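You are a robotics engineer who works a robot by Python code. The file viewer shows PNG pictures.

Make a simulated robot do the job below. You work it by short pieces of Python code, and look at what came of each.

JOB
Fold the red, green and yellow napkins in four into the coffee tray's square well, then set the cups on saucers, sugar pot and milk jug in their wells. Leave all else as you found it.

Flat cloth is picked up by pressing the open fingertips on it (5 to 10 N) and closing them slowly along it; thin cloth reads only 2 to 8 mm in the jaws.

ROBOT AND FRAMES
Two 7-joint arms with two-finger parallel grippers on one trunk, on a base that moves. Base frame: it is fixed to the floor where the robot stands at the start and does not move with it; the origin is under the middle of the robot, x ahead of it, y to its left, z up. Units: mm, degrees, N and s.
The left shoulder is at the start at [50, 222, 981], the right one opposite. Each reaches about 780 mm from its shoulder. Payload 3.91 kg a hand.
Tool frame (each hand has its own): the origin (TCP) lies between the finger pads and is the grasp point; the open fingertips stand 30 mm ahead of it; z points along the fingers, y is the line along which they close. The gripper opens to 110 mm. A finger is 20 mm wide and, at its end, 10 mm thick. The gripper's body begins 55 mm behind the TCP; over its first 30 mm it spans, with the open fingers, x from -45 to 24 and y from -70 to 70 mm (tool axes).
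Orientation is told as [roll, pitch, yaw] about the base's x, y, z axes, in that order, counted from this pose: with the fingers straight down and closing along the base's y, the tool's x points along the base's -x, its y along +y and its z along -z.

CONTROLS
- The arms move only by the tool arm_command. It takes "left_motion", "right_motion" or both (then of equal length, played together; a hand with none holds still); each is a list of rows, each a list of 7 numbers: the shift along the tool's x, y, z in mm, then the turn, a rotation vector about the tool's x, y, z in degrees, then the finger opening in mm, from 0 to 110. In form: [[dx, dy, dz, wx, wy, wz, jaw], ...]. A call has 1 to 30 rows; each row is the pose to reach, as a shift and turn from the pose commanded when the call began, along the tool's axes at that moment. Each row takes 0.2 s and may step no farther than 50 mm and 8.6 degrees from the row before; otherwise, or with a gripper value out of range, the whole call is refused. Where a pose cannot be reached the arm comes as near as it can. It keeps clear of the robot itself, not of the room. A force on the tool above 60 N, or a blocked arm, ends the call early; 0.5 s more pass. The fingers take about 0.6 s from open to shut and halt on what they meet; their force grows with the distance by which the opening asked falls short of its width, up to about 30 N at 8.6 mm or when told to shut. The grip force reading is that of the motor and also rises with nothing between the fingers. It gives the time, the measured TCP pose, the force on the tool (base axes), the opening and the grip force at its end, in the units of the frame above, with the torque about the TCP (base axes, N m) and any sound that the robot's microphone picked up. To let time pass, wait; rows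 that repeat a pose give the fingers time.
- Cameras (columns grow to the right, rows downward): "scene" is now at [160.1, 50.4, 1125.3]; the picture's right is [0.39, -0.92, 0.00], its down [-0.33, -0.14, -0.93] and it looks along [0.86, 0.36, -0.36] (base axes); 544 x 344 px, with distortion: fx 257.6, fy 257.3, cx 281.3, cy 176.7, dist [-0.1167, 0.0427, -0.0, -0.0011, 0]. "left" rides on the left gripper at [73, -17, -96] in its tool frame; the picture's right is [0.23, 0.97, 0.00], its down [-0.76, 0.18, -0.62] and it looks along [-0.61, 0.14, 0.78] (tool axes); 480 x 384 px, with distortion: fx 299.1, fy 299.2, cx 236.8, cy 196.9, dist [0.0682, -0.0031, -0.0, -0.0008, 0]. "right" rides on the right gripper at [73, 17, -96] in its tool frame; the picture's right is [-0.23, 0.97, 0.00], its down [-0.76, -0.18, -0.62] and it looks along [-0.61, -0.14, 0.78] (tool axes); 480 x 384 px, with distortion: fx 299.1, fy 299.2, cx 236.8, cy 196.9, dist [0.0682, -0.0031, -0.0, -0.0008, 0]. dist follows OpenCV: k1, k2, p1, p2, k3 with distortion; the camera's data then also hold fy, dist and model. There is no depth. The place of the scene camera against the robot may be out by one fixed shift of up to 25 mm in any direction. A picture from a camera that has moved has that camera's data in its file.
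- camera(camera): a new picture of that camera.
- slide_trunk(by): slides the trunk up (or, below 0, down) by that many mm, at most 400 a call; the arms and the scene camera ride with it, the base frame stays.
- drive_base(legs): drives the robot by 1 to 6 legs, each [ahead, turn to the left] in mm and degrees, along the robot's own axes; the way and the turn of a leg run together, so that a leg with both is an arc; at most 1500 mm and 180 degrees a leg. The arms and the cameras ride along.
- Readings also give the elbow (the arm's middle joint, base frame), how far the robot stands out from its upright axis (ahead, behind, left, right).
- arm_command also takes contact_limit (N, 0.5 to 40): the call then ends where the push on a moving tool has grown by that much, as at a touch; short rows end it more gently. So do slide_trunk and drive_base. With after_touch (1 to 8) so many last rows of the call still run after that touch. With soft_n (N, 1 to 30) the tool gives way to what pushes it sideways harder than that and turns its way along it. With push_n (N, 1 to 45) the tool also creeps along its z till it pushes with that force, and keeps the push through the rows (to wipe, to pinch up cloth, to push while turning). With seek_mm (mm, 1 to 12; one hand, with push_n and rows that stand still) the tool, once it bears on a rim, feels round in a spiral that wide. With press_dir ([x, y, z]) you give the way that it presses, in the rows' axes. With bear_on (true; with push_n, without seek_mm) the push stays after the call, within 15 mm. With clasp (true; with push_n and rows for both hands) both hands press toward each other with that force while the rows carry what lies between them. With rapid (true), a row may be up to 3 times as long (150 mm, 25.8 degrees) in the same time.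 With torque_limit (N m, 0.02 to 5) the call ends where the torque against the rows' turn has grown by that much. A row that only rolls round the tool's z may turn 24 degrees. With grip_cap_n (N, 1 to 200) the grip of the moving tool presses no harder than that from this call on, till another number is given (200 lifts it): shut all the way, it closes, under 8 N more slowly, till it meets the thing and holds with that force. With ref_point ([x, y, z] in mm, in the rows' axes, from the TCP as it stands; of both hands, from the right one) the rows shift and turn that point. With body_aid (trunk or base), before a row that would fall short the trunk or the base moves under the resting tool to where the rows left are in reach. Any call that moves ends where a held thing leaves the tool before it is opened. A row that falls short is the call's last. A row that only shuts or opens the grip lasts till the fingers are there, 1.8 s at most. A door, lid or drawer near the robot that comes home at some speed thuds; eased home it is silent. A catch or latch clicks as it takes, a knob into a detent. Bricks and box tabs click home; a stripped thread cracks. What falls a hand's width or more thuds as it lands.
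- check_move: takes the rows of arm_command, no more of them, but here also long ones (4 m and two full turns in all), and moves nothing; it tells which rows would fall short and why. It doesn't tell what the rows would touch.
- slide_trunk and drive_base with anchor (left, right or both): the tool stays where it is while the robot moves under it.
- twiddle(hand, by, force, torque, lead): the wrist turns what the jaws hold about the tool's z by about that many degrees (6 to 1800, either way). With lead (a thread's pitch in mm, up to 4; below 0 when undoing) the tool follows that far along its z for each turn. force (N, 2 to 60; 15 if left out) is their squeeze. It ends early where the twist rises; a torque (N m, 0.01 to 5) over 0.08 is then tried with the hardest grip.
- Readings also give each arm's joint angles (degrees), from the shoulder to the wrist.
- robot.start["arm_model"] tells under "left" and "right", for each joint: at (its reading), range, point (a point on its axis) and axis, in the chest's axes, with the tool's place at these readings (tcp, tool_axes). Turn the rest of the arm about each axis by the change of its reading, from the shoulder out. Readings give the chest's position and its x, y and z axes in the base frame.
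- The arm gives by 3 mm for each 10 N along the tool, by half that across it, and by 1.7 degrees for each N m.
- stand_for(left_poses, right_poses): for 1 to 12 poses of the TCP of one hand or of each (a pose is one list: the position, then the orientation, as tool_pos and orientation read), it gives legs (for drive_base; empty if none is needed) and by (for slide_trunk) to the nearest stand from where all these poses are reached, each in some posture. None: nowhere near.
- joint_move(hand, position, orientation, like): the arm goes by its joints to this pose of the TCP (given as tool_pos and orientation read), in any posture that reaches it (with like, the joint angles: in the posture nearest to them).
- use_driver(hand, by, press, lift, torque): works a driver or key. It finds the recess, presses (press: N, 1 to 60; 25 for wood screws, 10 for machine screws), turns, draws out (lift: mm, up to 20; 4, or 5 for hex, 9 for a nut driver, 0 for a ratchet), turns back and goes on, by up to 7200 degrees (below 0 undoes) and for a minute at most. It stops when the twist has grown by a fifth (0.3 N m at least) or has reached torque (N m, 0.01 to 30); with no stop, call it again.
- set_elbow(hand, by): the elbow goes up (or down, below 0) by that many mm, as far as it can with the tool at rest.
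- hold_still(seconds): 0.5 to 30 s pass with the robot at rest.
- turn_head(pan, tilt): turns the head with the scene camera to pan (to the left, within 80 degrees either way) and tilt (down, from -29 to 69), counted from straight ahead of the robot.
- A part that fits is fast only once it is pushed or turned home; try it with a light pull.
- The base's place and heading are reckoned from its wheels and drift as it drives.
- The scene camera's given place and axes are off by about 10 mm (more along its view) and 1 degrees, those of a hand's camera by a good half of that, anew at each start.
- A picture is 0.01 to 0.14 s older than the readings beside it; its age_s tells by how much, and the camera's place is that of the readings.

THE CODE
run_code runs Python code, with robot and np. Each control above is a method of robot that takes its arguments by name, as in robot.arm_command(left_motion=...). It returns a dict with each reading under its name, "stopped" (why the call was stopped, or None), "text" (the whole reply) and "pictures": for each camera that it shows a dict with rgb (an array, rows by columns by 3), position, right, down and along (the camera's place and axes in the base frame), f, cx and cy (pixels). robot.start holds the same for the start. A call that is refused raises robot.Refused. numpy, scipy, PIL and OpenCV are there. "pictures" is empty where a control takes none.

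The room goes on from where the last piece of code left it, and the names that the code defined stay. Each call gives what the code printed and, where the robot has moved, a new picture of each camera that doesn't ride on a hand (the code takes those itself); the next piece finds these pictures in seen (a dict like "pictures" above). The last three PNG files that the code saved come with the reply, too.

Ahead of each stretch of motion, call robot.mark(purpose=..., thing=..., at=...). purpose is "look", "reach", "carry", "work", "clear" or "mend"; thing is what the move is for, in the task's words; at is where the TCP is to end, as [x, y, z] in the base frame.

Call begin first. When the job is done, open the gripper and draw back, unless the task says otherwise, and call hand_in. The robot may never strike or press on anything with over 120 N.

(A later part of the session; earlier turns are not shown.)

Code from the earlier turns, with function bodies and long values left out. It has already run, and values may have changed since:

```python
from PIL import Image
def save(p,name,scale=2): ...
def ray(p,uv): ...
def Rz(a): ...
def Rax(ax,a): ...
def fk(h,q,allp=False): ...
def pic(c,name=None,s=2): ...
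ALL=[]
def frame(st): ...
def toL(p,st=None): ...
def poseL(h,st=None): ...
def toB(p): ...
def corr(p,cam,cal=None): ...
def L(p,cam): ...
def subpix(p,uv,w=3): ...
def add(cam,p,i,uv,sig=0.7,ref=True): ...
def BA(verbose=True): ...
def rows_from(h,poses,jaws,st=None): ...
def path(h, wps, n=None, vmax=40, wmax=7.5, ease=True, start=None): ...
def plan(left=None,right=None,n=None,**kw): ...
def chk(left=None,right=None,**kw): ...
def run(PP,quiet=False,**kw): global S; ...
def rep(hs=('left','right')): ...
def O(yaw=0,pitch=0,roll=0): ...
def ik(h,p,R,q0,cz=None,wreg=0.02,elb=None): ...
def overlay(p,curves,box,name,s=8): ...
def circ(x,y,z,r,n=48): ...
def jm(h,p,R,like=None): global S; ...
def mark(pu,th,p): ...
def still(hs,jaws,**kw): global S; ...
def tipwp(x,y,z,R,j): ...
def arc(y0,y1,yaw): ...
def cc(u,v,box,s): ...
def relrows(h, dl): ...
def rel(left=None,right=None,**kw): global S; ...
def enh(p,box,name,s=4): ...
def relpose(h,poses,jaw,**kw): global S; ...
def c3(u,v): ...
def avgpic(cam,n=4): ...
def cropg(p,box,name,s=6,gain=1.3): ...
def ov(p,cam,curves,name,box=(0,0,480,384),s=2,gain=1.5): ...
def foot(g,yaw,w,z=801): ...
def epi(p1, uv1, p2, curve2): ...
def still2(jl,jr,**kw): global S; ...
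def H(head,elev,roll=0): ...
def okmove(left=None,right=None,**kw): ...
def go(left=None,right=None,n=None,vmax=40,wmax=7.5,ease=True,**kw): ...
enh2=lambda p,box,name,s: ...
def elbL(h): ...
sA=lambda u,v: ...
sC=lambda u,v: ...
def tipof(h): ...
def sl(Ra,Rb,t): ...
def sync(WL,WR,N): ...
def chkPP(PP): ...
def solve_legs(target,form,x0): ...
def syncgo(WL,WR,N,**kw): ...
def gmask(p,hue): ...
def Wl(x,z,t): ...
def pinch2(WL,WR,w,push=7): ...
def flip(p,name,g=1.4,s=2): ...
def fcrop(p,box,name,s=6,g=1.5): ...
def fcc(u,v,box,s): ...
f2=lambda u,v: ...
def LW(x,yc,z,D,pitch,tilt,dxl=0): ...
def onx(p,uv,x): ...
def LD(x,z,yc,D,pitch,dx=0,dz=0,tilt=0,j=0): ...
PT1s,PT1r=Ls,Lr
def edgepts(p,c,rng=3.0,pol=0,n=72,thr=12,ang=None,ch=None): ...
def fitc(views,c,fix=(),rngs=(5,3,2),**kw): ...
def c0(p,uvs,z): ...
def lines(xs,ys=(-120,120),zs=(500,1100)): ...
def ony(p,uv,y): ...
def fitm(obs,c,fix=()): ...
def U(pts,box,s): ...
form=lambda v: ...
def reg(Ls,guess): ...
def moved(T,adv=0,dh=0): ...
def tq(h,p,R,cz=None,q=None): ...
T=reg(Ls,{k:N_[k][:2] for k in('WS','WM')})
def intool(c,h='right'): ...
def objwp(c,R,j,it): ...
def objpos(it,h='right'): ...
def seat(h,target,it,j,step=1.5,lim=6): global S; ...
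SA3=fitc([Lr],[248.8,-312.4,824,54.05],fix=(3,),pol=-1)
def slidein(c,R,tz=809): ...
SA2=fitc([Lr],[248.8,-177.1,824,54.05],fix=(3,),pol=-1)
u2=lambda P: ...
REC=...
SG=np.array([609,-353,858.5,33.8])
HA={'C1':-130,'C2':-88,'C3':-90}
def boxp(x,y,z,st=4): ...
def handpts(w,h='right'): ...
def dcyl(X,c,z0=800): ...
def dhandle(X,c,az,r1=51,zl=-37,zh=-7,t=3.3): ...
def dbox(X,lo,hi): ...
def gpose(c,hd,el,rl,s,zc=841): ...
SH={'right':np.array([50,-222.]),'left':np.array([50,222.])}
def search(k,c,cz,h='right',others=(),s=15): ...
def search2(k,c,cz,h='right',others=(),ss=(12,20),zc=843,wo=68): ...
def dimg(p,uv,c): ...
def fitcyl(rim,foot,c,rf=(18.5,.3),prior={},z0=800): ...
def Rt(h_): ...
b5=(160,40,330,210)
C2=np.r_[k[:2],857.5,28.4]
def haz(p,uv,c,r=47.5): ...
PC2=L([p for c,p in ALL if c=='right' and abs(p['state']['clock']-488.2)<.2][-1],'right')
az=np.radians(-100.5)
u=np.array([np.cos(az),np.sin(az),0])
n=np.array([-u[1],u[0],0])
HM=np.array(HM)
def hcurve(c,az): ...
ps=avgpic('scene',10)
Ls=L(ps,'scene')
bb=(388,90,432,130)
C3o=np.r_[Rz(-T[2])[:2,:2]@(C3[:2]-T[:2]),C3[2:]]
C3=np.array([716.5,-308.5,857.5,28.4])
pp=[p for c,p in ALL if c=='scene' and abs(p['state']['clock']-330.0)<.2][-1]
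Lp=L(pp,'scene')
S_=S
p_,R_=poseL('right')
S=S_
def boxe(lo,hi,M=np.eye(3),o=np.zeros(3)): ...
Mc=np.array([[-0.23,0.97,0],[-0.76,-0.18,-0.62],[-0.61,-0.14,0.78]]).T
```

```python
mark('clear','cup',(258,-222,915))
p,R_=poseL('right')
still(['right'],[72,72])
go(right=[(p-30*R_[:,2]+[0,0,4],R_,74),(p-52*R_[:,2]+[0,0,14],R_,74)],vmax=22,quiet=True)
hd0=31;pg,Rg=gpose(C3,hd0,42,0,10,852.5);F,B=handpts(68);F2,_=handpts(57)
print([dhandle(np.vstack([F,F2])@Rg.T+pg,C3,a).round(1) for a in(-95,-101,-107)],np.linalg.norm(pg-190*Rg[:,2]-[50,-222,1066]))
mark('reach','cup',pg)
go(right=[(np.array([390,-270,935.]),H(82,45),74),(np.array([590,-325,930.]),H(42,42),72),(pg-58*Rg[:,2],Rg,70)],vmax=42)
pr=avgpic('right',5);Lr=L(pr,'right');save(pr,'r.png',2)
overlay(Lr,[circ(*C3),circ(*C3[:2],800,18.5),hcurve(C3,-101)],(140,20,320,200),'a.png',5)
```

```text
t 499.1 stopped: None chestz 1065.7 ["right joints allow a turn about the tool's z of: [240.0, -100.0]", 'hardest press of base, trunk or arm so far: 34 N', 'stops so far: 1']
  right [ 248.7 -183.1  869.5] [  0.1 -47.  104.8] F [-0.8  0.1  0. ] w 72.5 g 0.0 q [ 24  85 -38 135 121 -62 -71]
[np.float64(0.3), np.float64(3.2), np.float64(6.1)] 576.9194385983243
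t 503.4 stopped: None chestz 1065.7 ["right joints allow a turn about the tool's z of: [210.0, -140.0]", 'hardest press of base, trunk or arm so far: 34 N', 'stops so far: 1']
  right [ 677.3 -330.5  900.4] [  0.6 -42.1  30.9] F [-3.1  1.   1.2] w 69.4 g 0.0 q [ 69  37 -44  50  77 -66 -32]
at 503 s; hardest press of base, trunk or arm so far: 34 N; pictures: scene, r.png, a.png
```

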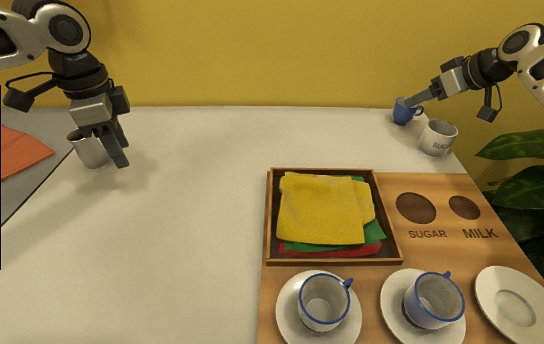

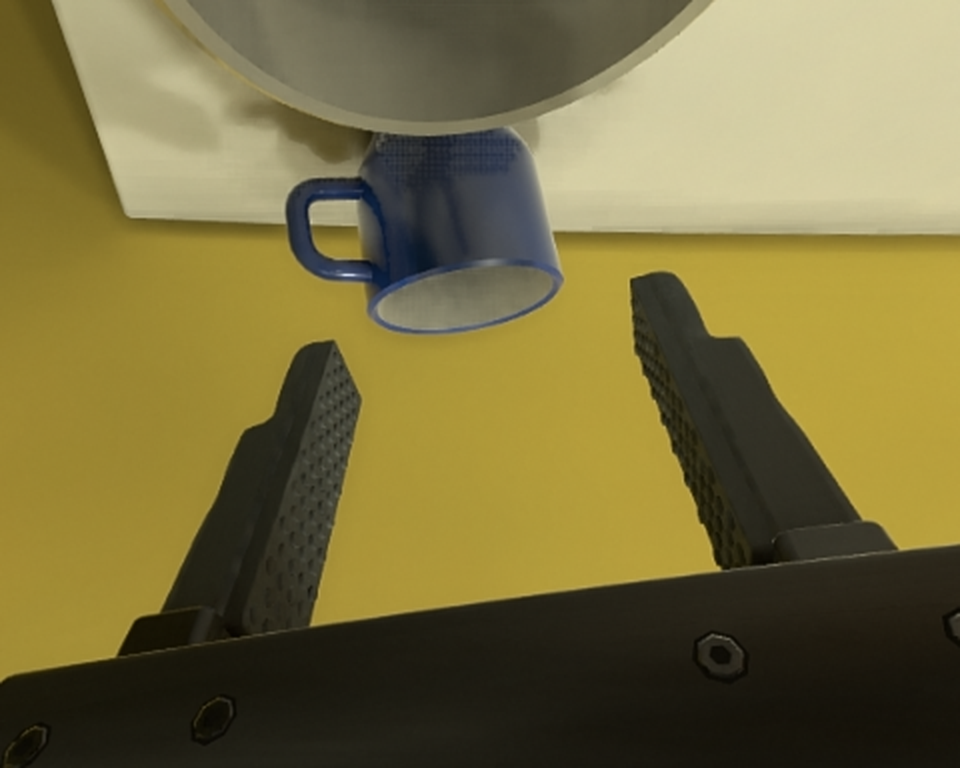

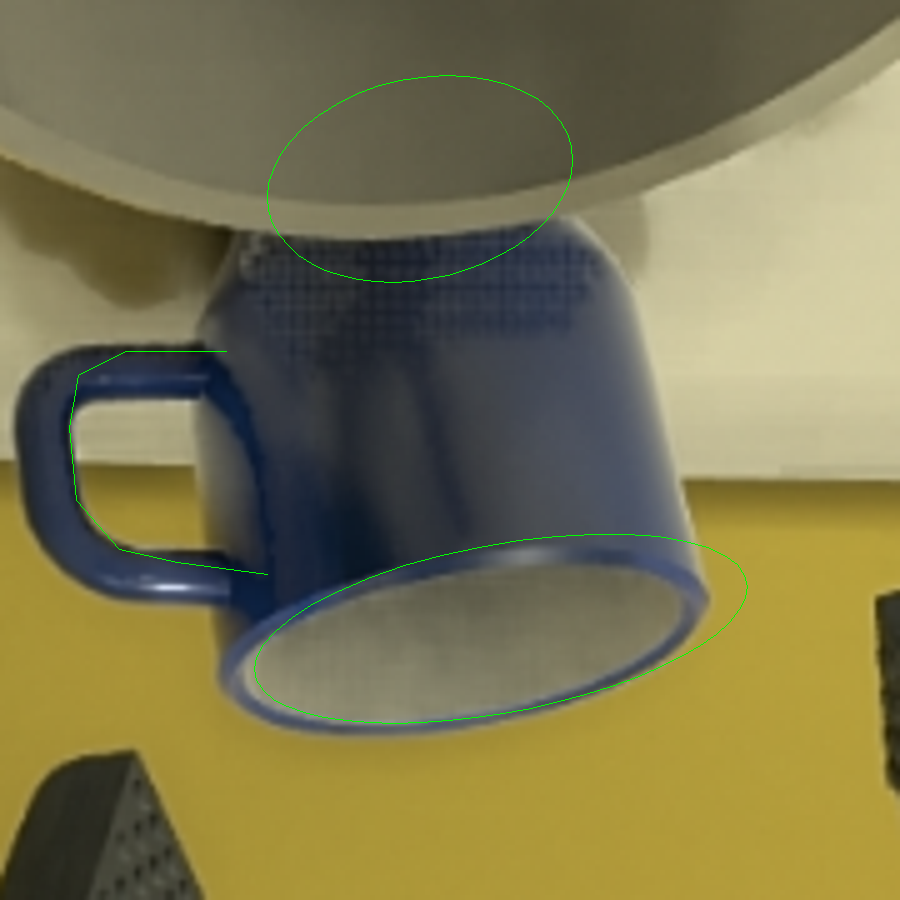

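```python
import inspect
print(C3, poseL('right'))
```

```text
[ 716.5 -308.5  857.5   28.4] (array([ 677.3, -330.5,  900.4]), array([[-0.6, -0.5,  0.6],
       [-0.4,  0.9,  0.4],
       [-0.7,  0. , -0.7]]))
at 503 s; hardest press of base, trunk or arm so far: 34 N; pictures: none, as the robot has not moved
```

```python
Lr=L(avgpic('right',4),'right');Ls=L(avgpic('scene',4),'scene')
box=(140,20,320,200)
pts=[(221,680),(270,722),(380,739),(520,718),(650,663),(709,600),(660,557),(570,546),(430,565),(290,617)]
v=fitcyl([(Lr,U(pts,box,5))],[],C3,prior={2:(857.5,2),3:(28.4,3)})
C3n=v[:4]
overlay(Lr,[circ(*C3n),circ(C3n[0],C3n[1],800,18.5),circ(609,-353,858.5,33.8)],(100,60,400,330),'a.png',4)
save(Lr,'b.png') if False else Image.fromarray(Lr['rgb']).resize((960,768),Image.LANCZOS).save('b.png')
Image.fromarray(Ls['rgb']).resize((1088,688),Image.LANCZOS).save('c.png')
```

```text
[ 720.2 -311.2  857.6   28.5   18.5] rms 0.6
at 503 s; hardest press of base, trunk or arm so far: 34 N; pictures: a.png, b.png, c.png
```

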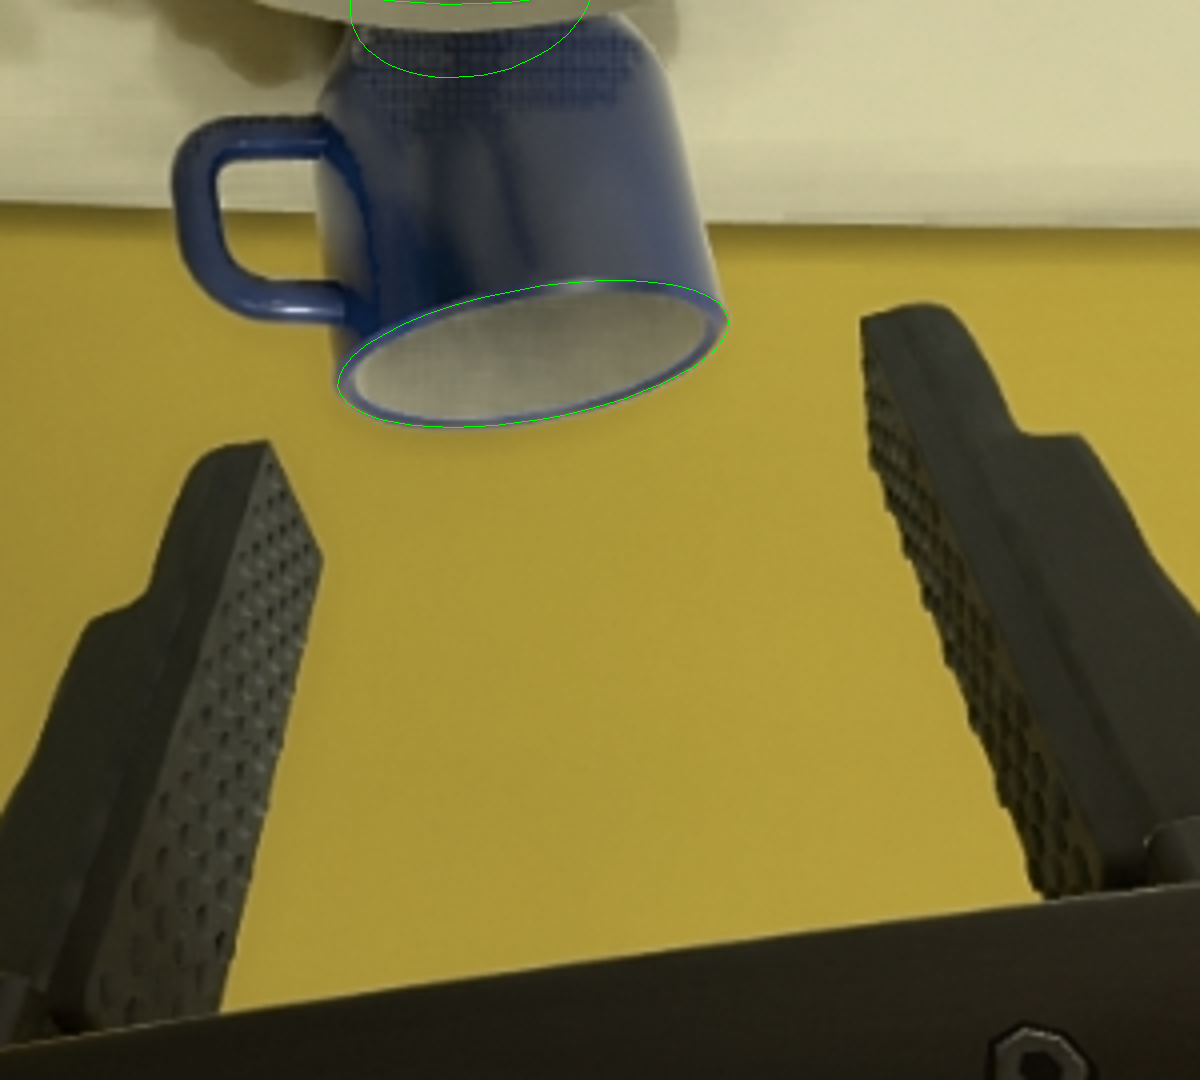

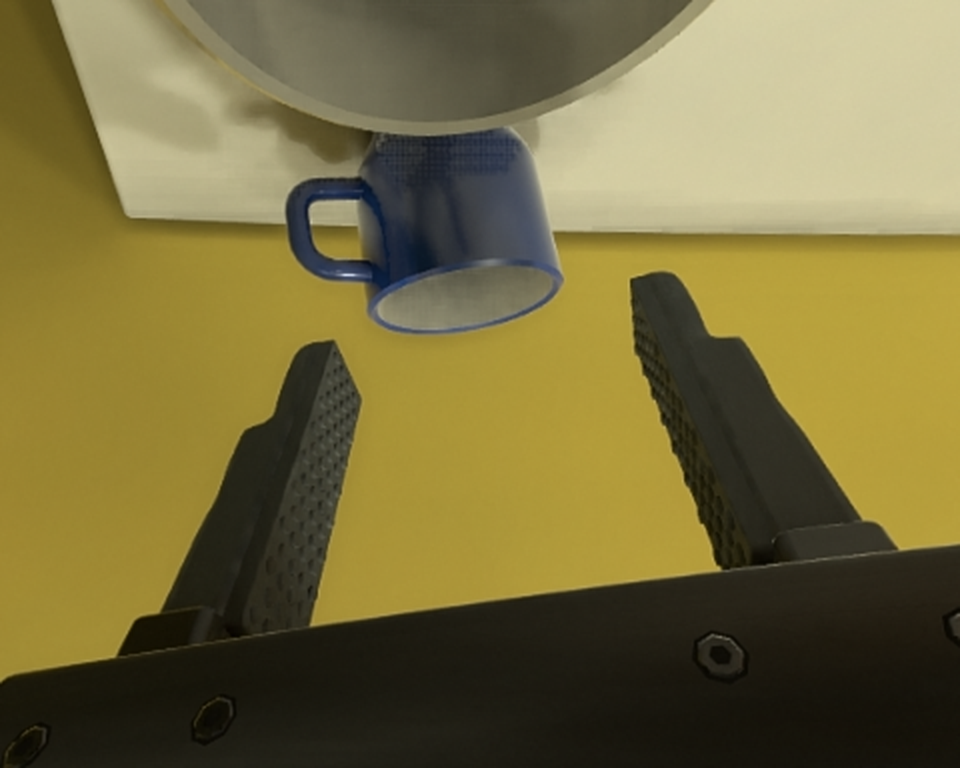

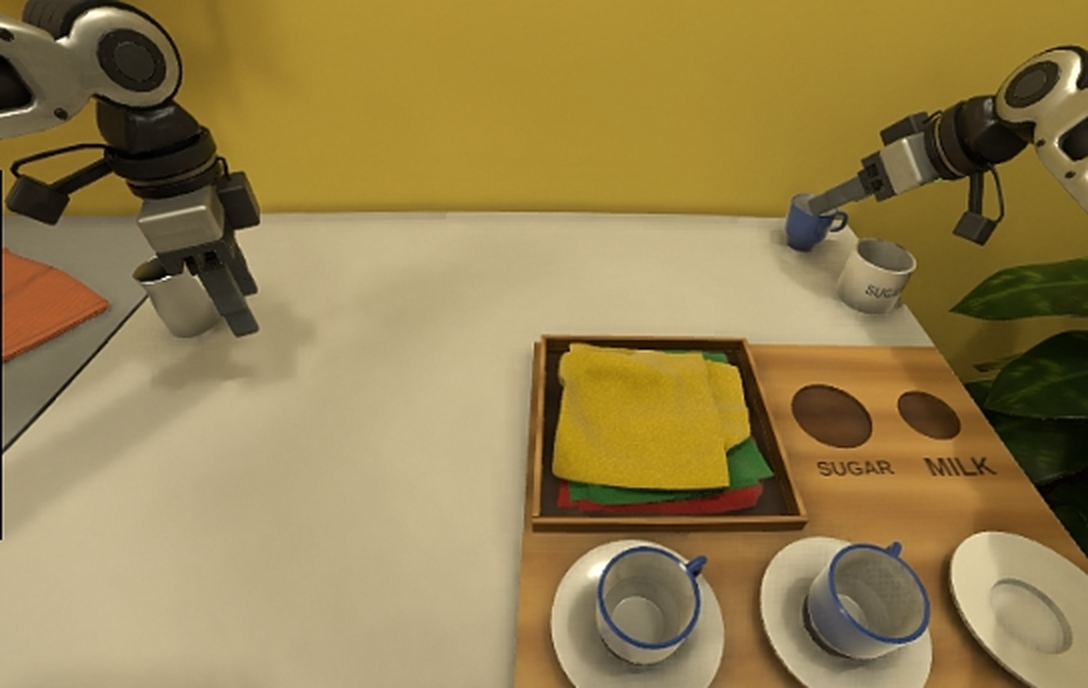

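```python
C3=C3n.copy()
print(haz(Lr,u2([(287,225)])[0],C3,r=50.5))
SP=np.array([609,-353,858.5,33.8])
overlay(Lr,[circ(*SP,n=200)],(0,0,480,384),'a.png',2)
cz=frame(S)[0];print(cz, S['chest_pos'] if 'chest_pos' in S else [k for k in S.keys()])
czz=1066
F,B=handpts(70,'right');F2,_=handpts(57,'right')
for hd in (25,28,31,34,37):
  for el in (41,42,43,44,45):
    p,R=gpose(C3,hd,el,0,10,852.5);wr=p-190*R[:,2];D=np.linalg.norm(wr-np.r_[SH['right'],czz])
    XF=np.vstack([F,F2])@R.T+p;XB=B@R.T+p
    print(hd,el,round(D),round(float(dhandle(XF,C3,-101)),1),round(float(dcyl(XB,SP)),1),round(float(dcyl(XB,C3)),1),round(XF[:,0].max()))
```

```text
[(array([ 744.7, -355.4,  822.3]), np.float64(-60.9)), (array([ 708.9, -360.5,  841. ]), np.float64(-102.9))]
[177.8 286.3   0. ] ['stopped', 'text', 'clock', 'left_tool_pos', 'left_orientation', 'left_contact_force', 'left_ft_torque', 'left_grip_width', 'left_grasp_force', 'left_joint angles', 'left_elbow', 'right_tool_pos', 'right_orientation', 'right_contact_force', 'right_ft_torque', 'right_grip_width', 'right_grasp_force', 'right_joint angles', 'right_elbow', "right joints allow a turn about the tool's z of", 'trunk travel left (down, up)', 'robot x, y, heading', 'stands out', 'chest position', 'chest axes', 'head pan, tilt', 'hardest press of base, trunk or arm so far', 'stops so far', 'pictures']
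25 41 573 0.4 0.9 42.5 758
25 42 572 0.3 -22.2 42.2 758
25 43 570 0.3 -22.2 41.8 758
25 44 568 0.3 -27.3 41.5 758
25 45 567 0.3 -27.2 41.3 758
28 41 578 2.0 0.9 42.5 760
28 42 576 2.0 -22.0 42.2 760
28 43 575 2.0 -22.0 41.8 760
28 44 573 1.7 -27.5 41.5 760
28 45 572 1.4 -27.4 41.3 760
31 41 583 3.4 0.9 42.5 761
31 42 581 3.2 -21.3 42.2 761
31 43 580 2.9 -21.2 41.8 761
31 44 578 2.7 -26.9 41.5 761
31 45 577 2.5 -26.9 41.3 762
34 41 588 4.7 0.9 42.5 762
34 42 586 4.5 -19.9 42.2 763
34 43 585 4.4 -19.9 41.8 763
34 44 584 4.2 -25.5 41.5 763
34 45 582 4.1 -25.5 41.3 763
37 41 593 6.2 0.9 42.5 764
37 42 592 6.1 -18.0 42.2 764
37 43 591 5.9 -18.0 41.8 764
37 44 589 5.7 -23.5 41.5 764
37 45 588 5.4 -23.4 41.3 764
at 503 s; hardest press of base, trunk or arm so far: 34 N; pictures: a.png
```

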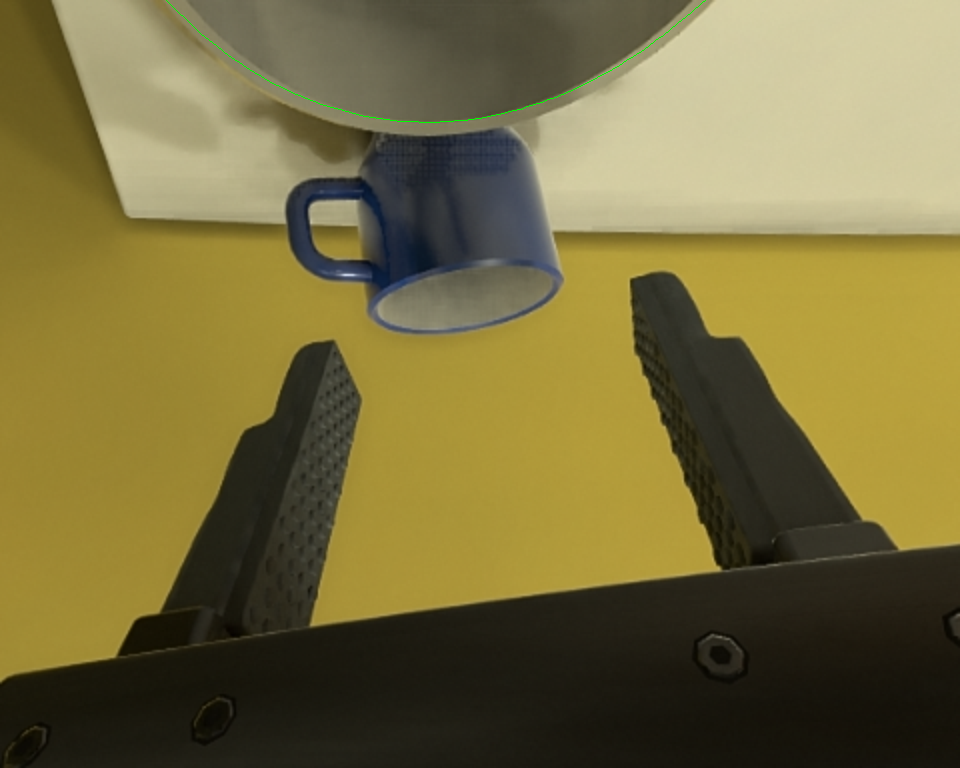

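```python
def cambox(h,a=21,b=21,f=0,bk=23):
    if h=='right': o=np.array([73,17,-96.]);r_=np.array([-.23,.97,0]);d_=np.array([-.76,-.18,-.62]);al=np.array([-.61,-.14,.78])
    else: o=np.array([73,-17,-96.]);r_=np.array([.23,.97,0]);d_=np.array([-.76,.18,-.62]);al=np.array([-.61,.14,.78])
    V=np.array([o+i*a*r_+j*b*d_+k*al for i in(-1,1) for j in(-1,1) for k in(f,-bk)])
    E=[(i,j) for i in range(8) for j in range(i+1,8) if bin(i^j).count('1')==1]
    return [np.linspace(V[i],V[j],15) for i,j in E]
for h,bx,nm in(('right',(455,80,520,140),'a.png'),('left',(0,65,65,125),'b.png')):
    p,R=poseL(h)
    Lq=dict(Ls);Lq['rgb']=np.clip(Ls['rgb']*1.6,0,255).astype('u1')
    overlay(Lq,[e@R.T+p for e in cambox(h)],bx,nm,14)
```

```text
at 503 s; hardest press of base, trunk or arm so far: 34 N; pictures: a.png, b.png
```

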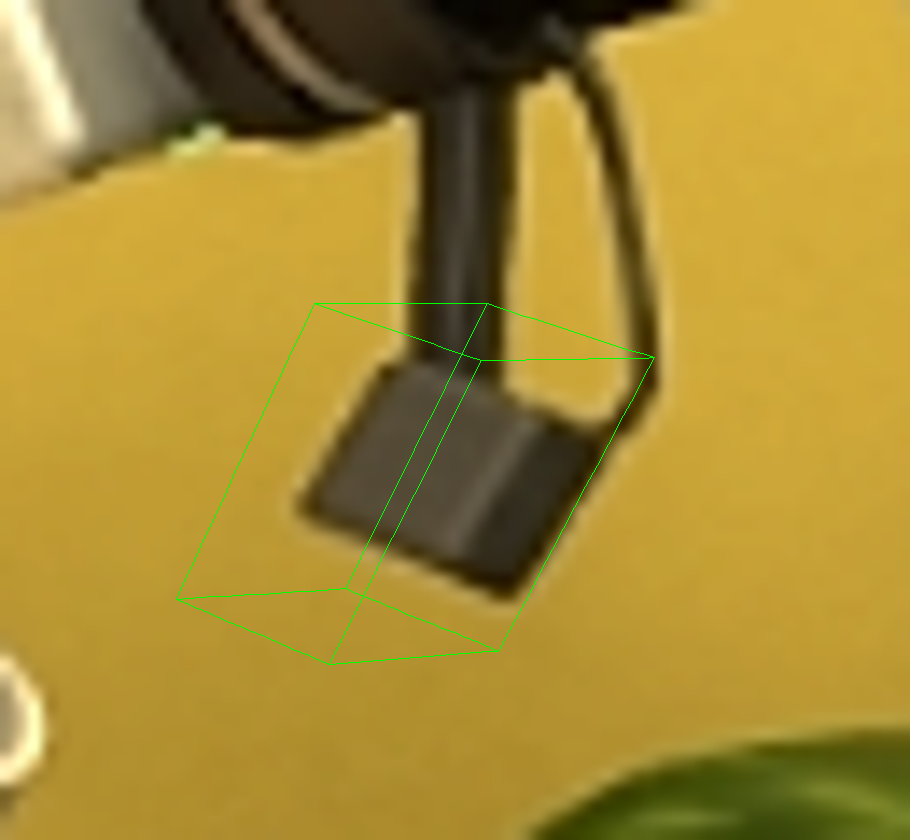

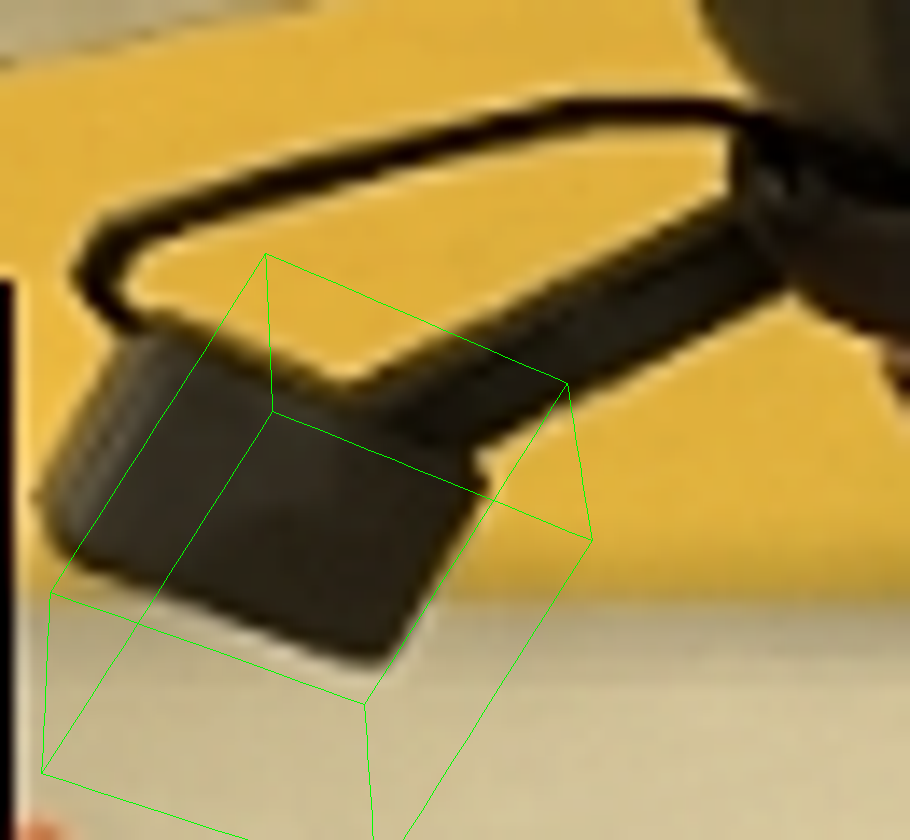

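```python
print(S['chest position'])
hd0=30
pg,Rg=gpose(C3,hd0,42,0,9.5,852.5)
CB=np.vstack(cambox('right',19,13.5,0,27))
p0,R0_=poseL('right')
for t in np.linspace(0,1,6):
    X=CB@Rg.T+(p0+(pg-p0)*t);print(t,X[:,2].min().round(1))
print(pg,np.linalg.norm(pg-190*Rg[:,2]-np.r_[SH['right'],S['chest position'][2]]), dhandle(np.vstack([F,F2])@Rg.T+pg,C3,-102.5))
chk(right=[(pg,Rg,70)])
```

```text
[177.8, 286.3, 1065.7]
0.0 906.9
0.2 898.7
0.4 890.5
0.6000000000000001 882.4
0.8 874.2
1.0 866.0
[ 714.7 -314.4  859.6] 579.7605949971409 3.322646520031921
2 every row is in reach
at 503 s; hardest press of base, trunk or arm so far: 34 N; pictures: scene
```

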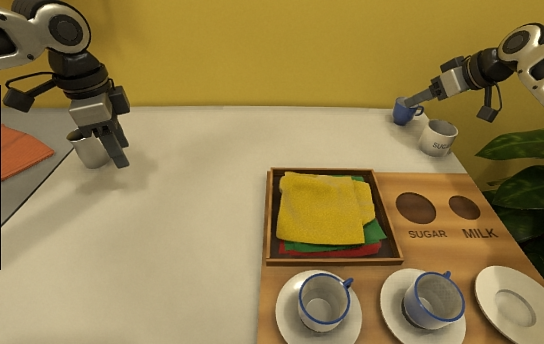

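```python
mark('reach','third cup',pg)
go(right=[(pg-30*Rg[:,2],Rg,70),(pg,Rg,70)],vmax=20)
Lr=L(avgpic('right',2),'right')
overlay(Lr,[circ(*C3)],(100,100,420,380),'a.png',3)
print(poseL('right')[0]-pg)
```

```text
t 504.6 stopped: None chestz 1065.7 ["right joints allow a turn about the tool's z of: [210.0, -130.0]", 'hardest press of base, trunk or arm so far: 34 N', 'stops so far: 1']
  right [ 714.6 -314.8  859.8] [  0.2 -41.8  29.7] F [-2.8  0.2  0.1] w 69.4 g 0.1 q [ 74  25 -44  26  76 -59 -43]
[-0.1 -0.3  0.2]
at 505 s; hardest press of base, trunk or arm so far: 34 N; pictures: scene, a.png
```

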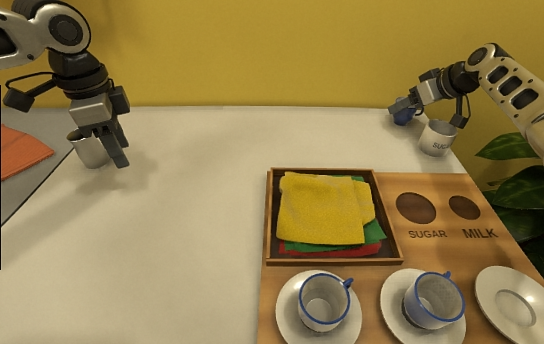

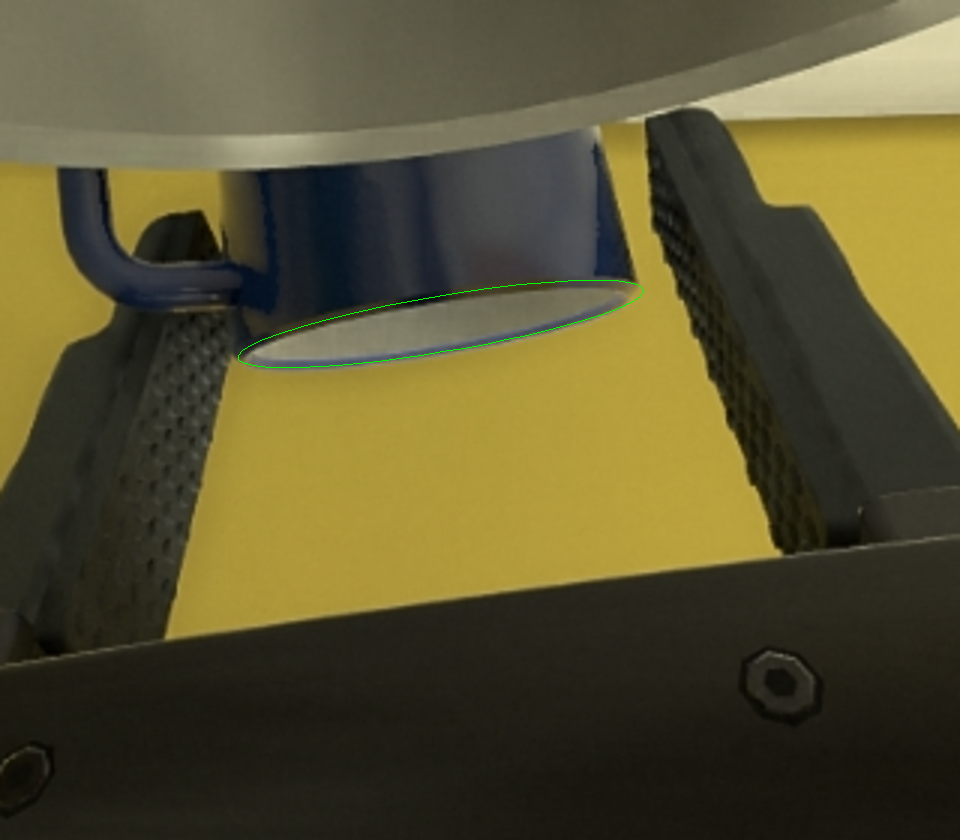

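```python
still(['right'],[58,44,44])
IT=intool([*C3[:2],800]);_,Rh=poseL('right');print(IT)
T3=np.array([248.3,-312.6])
mark('carry','third cup',objwp([*T3,812],Rt(83),44,IT)[0])
go(right=[objwp([C3[0]-2,C3[1],812],Rh,44,IT)],vmax=15)
Lr=L(avgpic('right',2),'right');o=objpos(IT);print(o)
overlay(Lr,[circ(o[0],o[1],o[2]+57.6,28.5)],(100,100,420,380),'a.png',3)
```

```text
t 505.5 stopped: None chestz 1065.7 ["right joints allow a turn about the tool's z of: [210.0, -130.0]", 'hardest press of base, trunk or arm so far: 34 N', 'stops so far: 1']
  right [ 714.6 -314.9  859.8] [  0.1 -41.8  29.8] F [-2.8  0.  -0.4] w 56.3 g 29.2 q [ 74  25 -44  26  76 -59 -43]
[34.9  0.3 49. ]
t 506.3 stopped: None chestz 1065.7 ["right joints allow a turn about the tool's z of: [210.0, -130.0]", 'hardest press of base, trunk or arm so far: 34 N', 'stops so far: 1']
  right [ 712.8 -314.4  871.7] [  0.1 -41.8  29.8] F [-1.5 -0.  -0.7] w 56.3 g 30.5 q [ 74  26 -44  29  75 -61 -40]
[ 718.4 -310.8  811.9]
at 506 s; hardest press of base, trunk or arm so far: 34 N; pictures: scene, a.png
```

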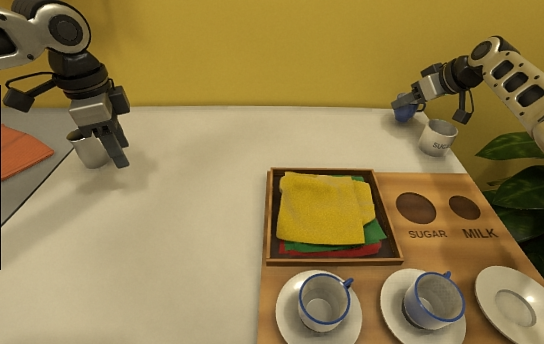

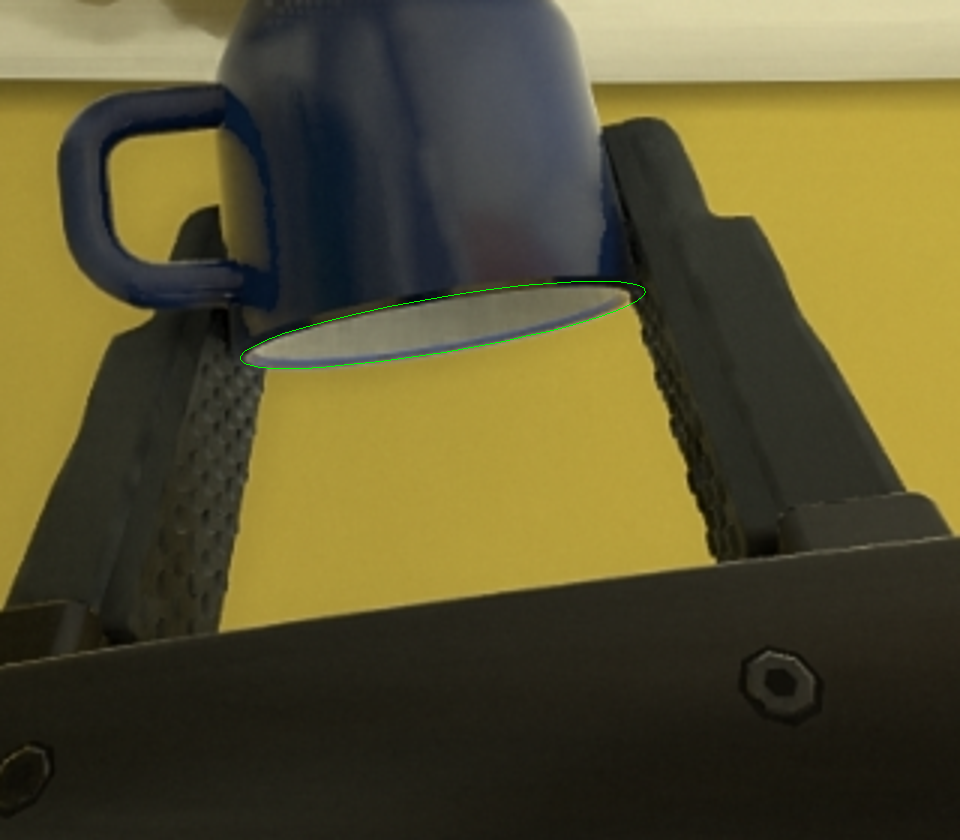

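```python
IT=IT+np.array([0,-0.3,0])
W=[objwp([700,-298,852],Rt(33),44,IT),objwp([610,-285,874],Rt(45),44,IT),objwp([420,-298,868],Rt(66),44,IT),objwp([275,-311,852],Rt(83),44,IT),objwp([*T3,838],Rt(85),44,IT),objwp([*T3,823],Rt(85),44,IT)]
q=np.array(S['right_joint angles'])
for p,R,j in W:
    q,e,elb=ik('right',p,R,q,cz=1065.7);print(p,q.round(),round(e,1),elb.round())
chk(right=W,vmax=30)
PP=plan(None,W,vmax=30)['right'][0]
for p,R in PP:
    o=p+R@IT;X=np.vstack([circ(o[0],o[1],o[2],20),circ(o[0],o[1],o[2]+15,29)]);print(o.round(),round(float(dcyl(X,SP))),round(float(dcyl(CB@R.T+p,SP))),end=' | ')
```

```text
[ 694.5 -301.7  911.8] [ 73.  31. -45.  44.  75. -66. -33.] 0.0 [ 304. -366.  -63.]
[ 605.3 -289.7  933.8] [ 64.  47. -42.  74.  85. -73. -29.] 0.0 [ 247. -432.  -81.]
[ 417.3 -304.1  927.8] [ 48.  84. -45. 109. 117. -65. -48.] 0.0 [  95. -516.  -21.]
[ 274.2 -317.6  911.8] [ 60. 109. -70. 125. 135. -65. -79.] 0.0 [ -16. -509.   46.]
[ 247.8 -319.2  897.8] [ 66. 113. -79. 128. 134. -66. -83.] 0.0 [ -38. -504.   43.]
[ 247.8 -319.2  882.8] [ 70. 112. -84. 128. 131. -65. -84.] 0.0 [ -36. -506.   34.]
20 every row is in reach
[ 715. -307.  824.] 53 32 | [ 706. -301.  845.] 48 53 | [ 689. -295.  858.] 39 66 | [ 663. -290.  867.] 30 77 | [ 632. -286.  873.] 22 92 | [ 603. -285.  874.] 21 106 | [ 575. -286.  874.] 27 122 | [ 546. -287.  873.] 40 140 | [ 518. -289.  872.] 56 160 | [ 489. -292.  871.] 77 180 | [ 461. -294.  870.] 100 201 | [ 433. -297.  869.] 125 221 | [ 404. -299.  867.] 151 242 | [ 376. -302.  865.] 177 263 | [ 347. -305.  863.] 205 283 | [ 319. -307.  860.] 232 304 | [ 291. -310.  855.] 258 323 | [ 262. -312.  848.] 286 343 | [ 248. -313.  835.] 300 351 | [ 248. -313.  823.] 300 349 |
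at 506 s; hardest press of base, trunk or arm so far: 34 N; pictures: scene
```

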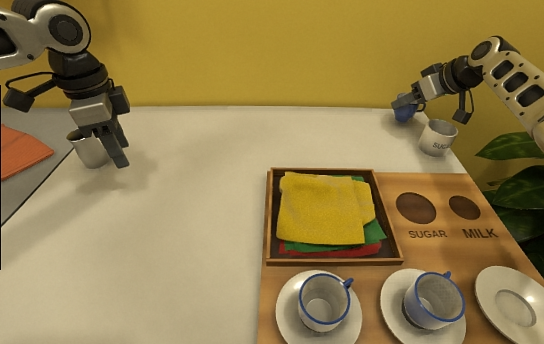

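```python
go(right=W,vmax=30)
Lr=L(avgpic('right',3),'right');Ls=L(avgpic('scene',3),'scene');o=objpos(IT);print(o)
overlay(Lr,[circ(o[0],o[1],o[2]+57.6,28.5),circ(*o,18.5),circ(248.7,-312.5,824,60,100)],(40,0,440,300),'a.png',3)
overlay(Ls,[circ(o[0],o[1],o[2]+57.6,28.5),circ(*o,18.5),circ(248.7,-312.5,824,60,100)],(444,230,544,344),'b.png',7)
```

```text
t 510.6 stopped: None chestz 1065.9 ["right joints allow a turn about the tool's z of: [280.0, -90.0]", 'hardest press of base, trunk or arm so far: 34 N', 'stops so far: 1']
  right [ 247.3 -320.   880.9] [  0.1 -41.8  85. ] F [-2.   0.1 -1.1] w 56.3 g 30.0 q [ 36 116 -61 128 144 -55 -97]
[ 247.8 -313.4  821.1]
at 511 s; hardest press of base, trunk or arm so far: 34 N; pictures: scene, a.png, b.png
```

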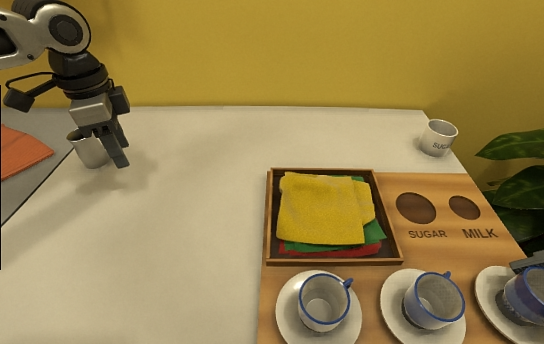

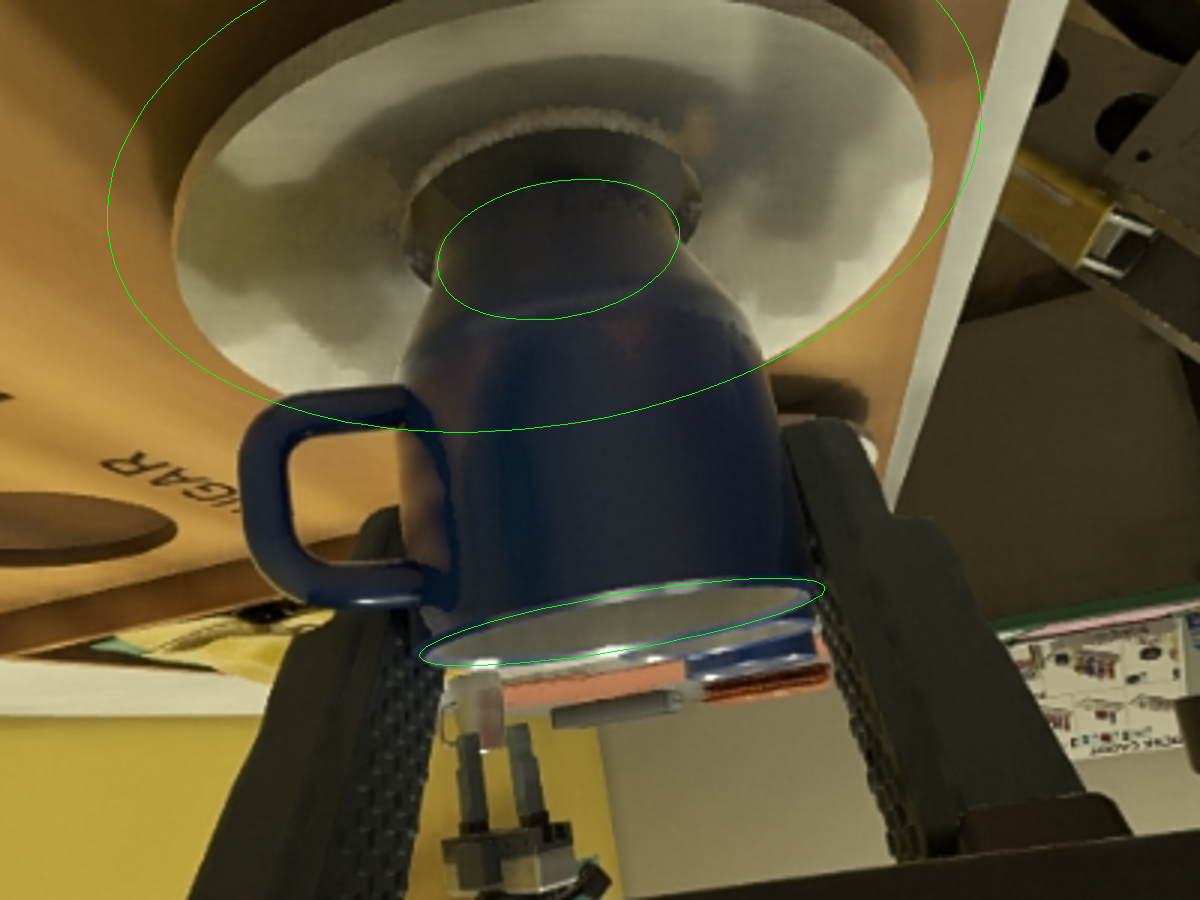

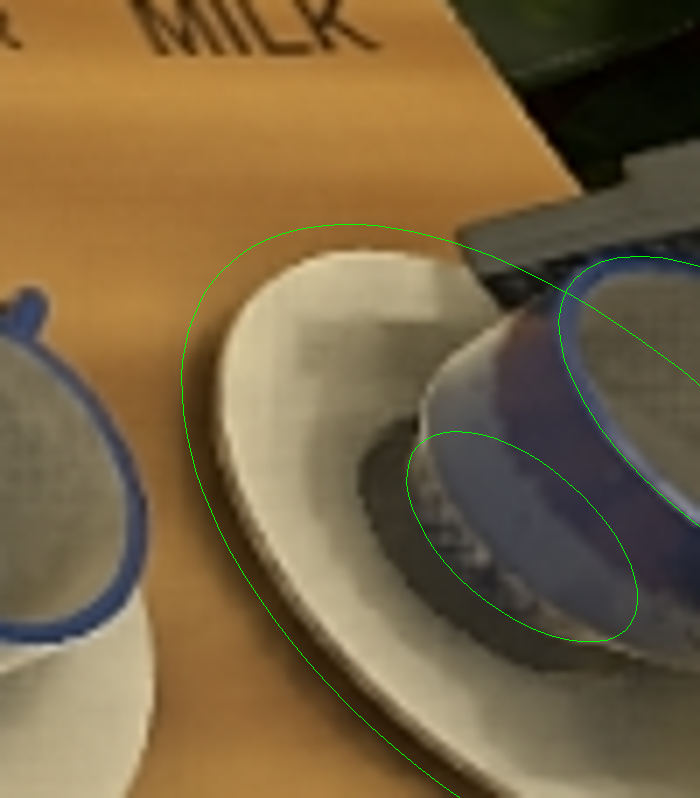

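```python
box=(40,0,440,300)
pts=[(176,250),(190,190),(240,130),(330,62),(440,17),(800,10),(870,52),(920,110),(932,170),(910,240),(850,305),(790,350),(260,385),(200,325)]
v=fitcyl([(Lr,U(pts,box,3))],[],[248.7,-312.5,824,53],prior={2:(824,2)})
overlay(Lr,[circ(*v[:4],100),circ(v[0],v[1],815,23),circ(*o,18.5)],box,'a.png',3)
print(objpos(IT), S['right_tool_pos'])
```

```text
[ 249.  -308.5  824.    55.1   18.5] rms 0.78
[ 247.8 -313.4  821.1] [478.7, 15.9, 880.9]
at 511 s; hardest press of base, trunk or arm so far: 34 N; pictures: a.png
```

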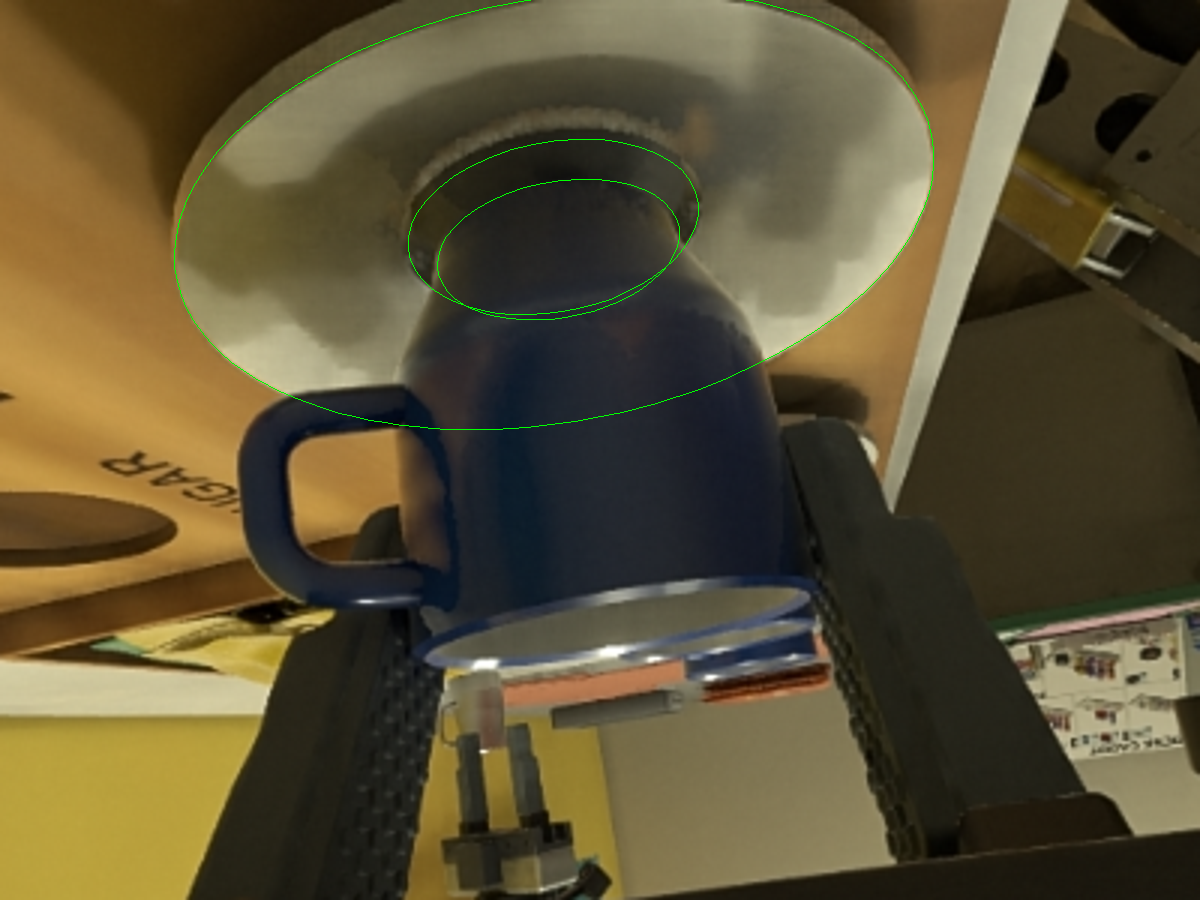

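```python
for n in ['SA1','SA2','SA3','T1','T2','W1','W2','W3']:
    if n in globals(): print(n,globals()[n])
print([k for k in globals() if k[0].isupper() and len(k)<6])
r=robot.camera(camera='right');print(r['text'][:900])
```

```text
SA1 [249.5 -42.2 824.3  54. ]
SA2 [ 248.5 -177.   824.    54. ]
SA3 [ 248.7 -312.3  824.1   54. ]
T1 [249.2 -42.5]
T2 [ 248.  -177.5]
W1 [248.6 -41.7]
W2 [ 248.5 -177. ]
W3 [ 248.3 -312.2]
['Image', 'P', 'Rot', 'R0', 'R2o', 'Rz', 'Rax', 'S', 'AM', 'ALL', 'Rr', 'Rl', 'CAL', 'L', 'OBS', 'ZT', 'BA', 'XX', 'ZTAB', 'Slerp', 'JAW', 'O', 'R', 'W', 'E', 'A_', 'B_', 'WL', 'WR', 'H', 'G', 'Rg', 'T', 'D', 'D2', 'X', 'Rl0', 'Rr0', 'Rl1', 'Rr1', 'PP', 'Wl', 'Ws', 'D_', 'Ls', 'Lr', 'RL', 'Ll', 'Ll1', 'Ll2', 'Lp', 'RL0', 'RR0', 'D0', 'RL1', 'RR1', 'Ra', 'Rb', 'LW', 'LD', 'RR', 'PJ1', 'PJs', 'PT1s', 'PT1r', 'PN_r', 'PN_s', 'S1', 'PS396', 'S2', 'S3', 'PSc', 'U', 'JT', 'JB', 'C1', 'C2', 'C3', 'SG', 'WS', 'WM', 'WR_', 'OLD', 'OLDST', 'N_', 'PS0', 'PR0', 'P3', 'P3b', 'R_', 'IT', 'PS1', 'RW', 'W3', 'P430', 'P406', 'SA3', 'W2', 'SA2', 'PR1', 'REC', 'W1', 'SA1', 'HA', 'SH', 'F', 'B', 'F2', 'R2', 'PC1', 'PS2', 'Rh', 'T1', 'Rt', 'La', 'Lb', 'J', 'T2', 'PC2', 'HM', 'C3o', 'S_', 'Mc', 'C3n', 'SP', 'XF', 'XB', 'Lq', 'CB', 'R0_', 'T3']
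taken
at 511 s; hardest press of base, trunk or arm so far: 34 N; pictures: none, as the robot has not moved
```

```python
print(REC)
v=fitcyl([(Lr,U(pts,box,3))],[],[248.7,-312.5,824,54],prior={3:(54,5)})
Lr2=L(avgpic('right',4),'right');print(Lr2['position'],Lr['position'],np.abs(Lr2['rgb'].astype(int)-Lr['rgb']).mean())
overlay(Lr2,[circ(*SA3,100),circ(SA3[0],SA3[1],815,23),circ(*o,18.5),circ(423.1,-332,810,28.2)],(0,0,440,300),'a.png',3)
overlay(Ls,[circ(*SA3,100),circ(*SA2,100),circ(SA3[0],SA3[1],815,23),circ(*o,18.5)],(374,230,544,344),'b.png',6)
```

```text
[ 580.1 -238.   809.7   22.9]
[ 248.5 -311.1  825.4   54.    18.5] rms 0.78
[ 223.2 -437.9  895.7] [ 223.2 -437.9  895.7] 2.1278754340277777
at 511 s; hardest press of base, trunk or arm so far: 34 N; pictures: a.png, b.png
```

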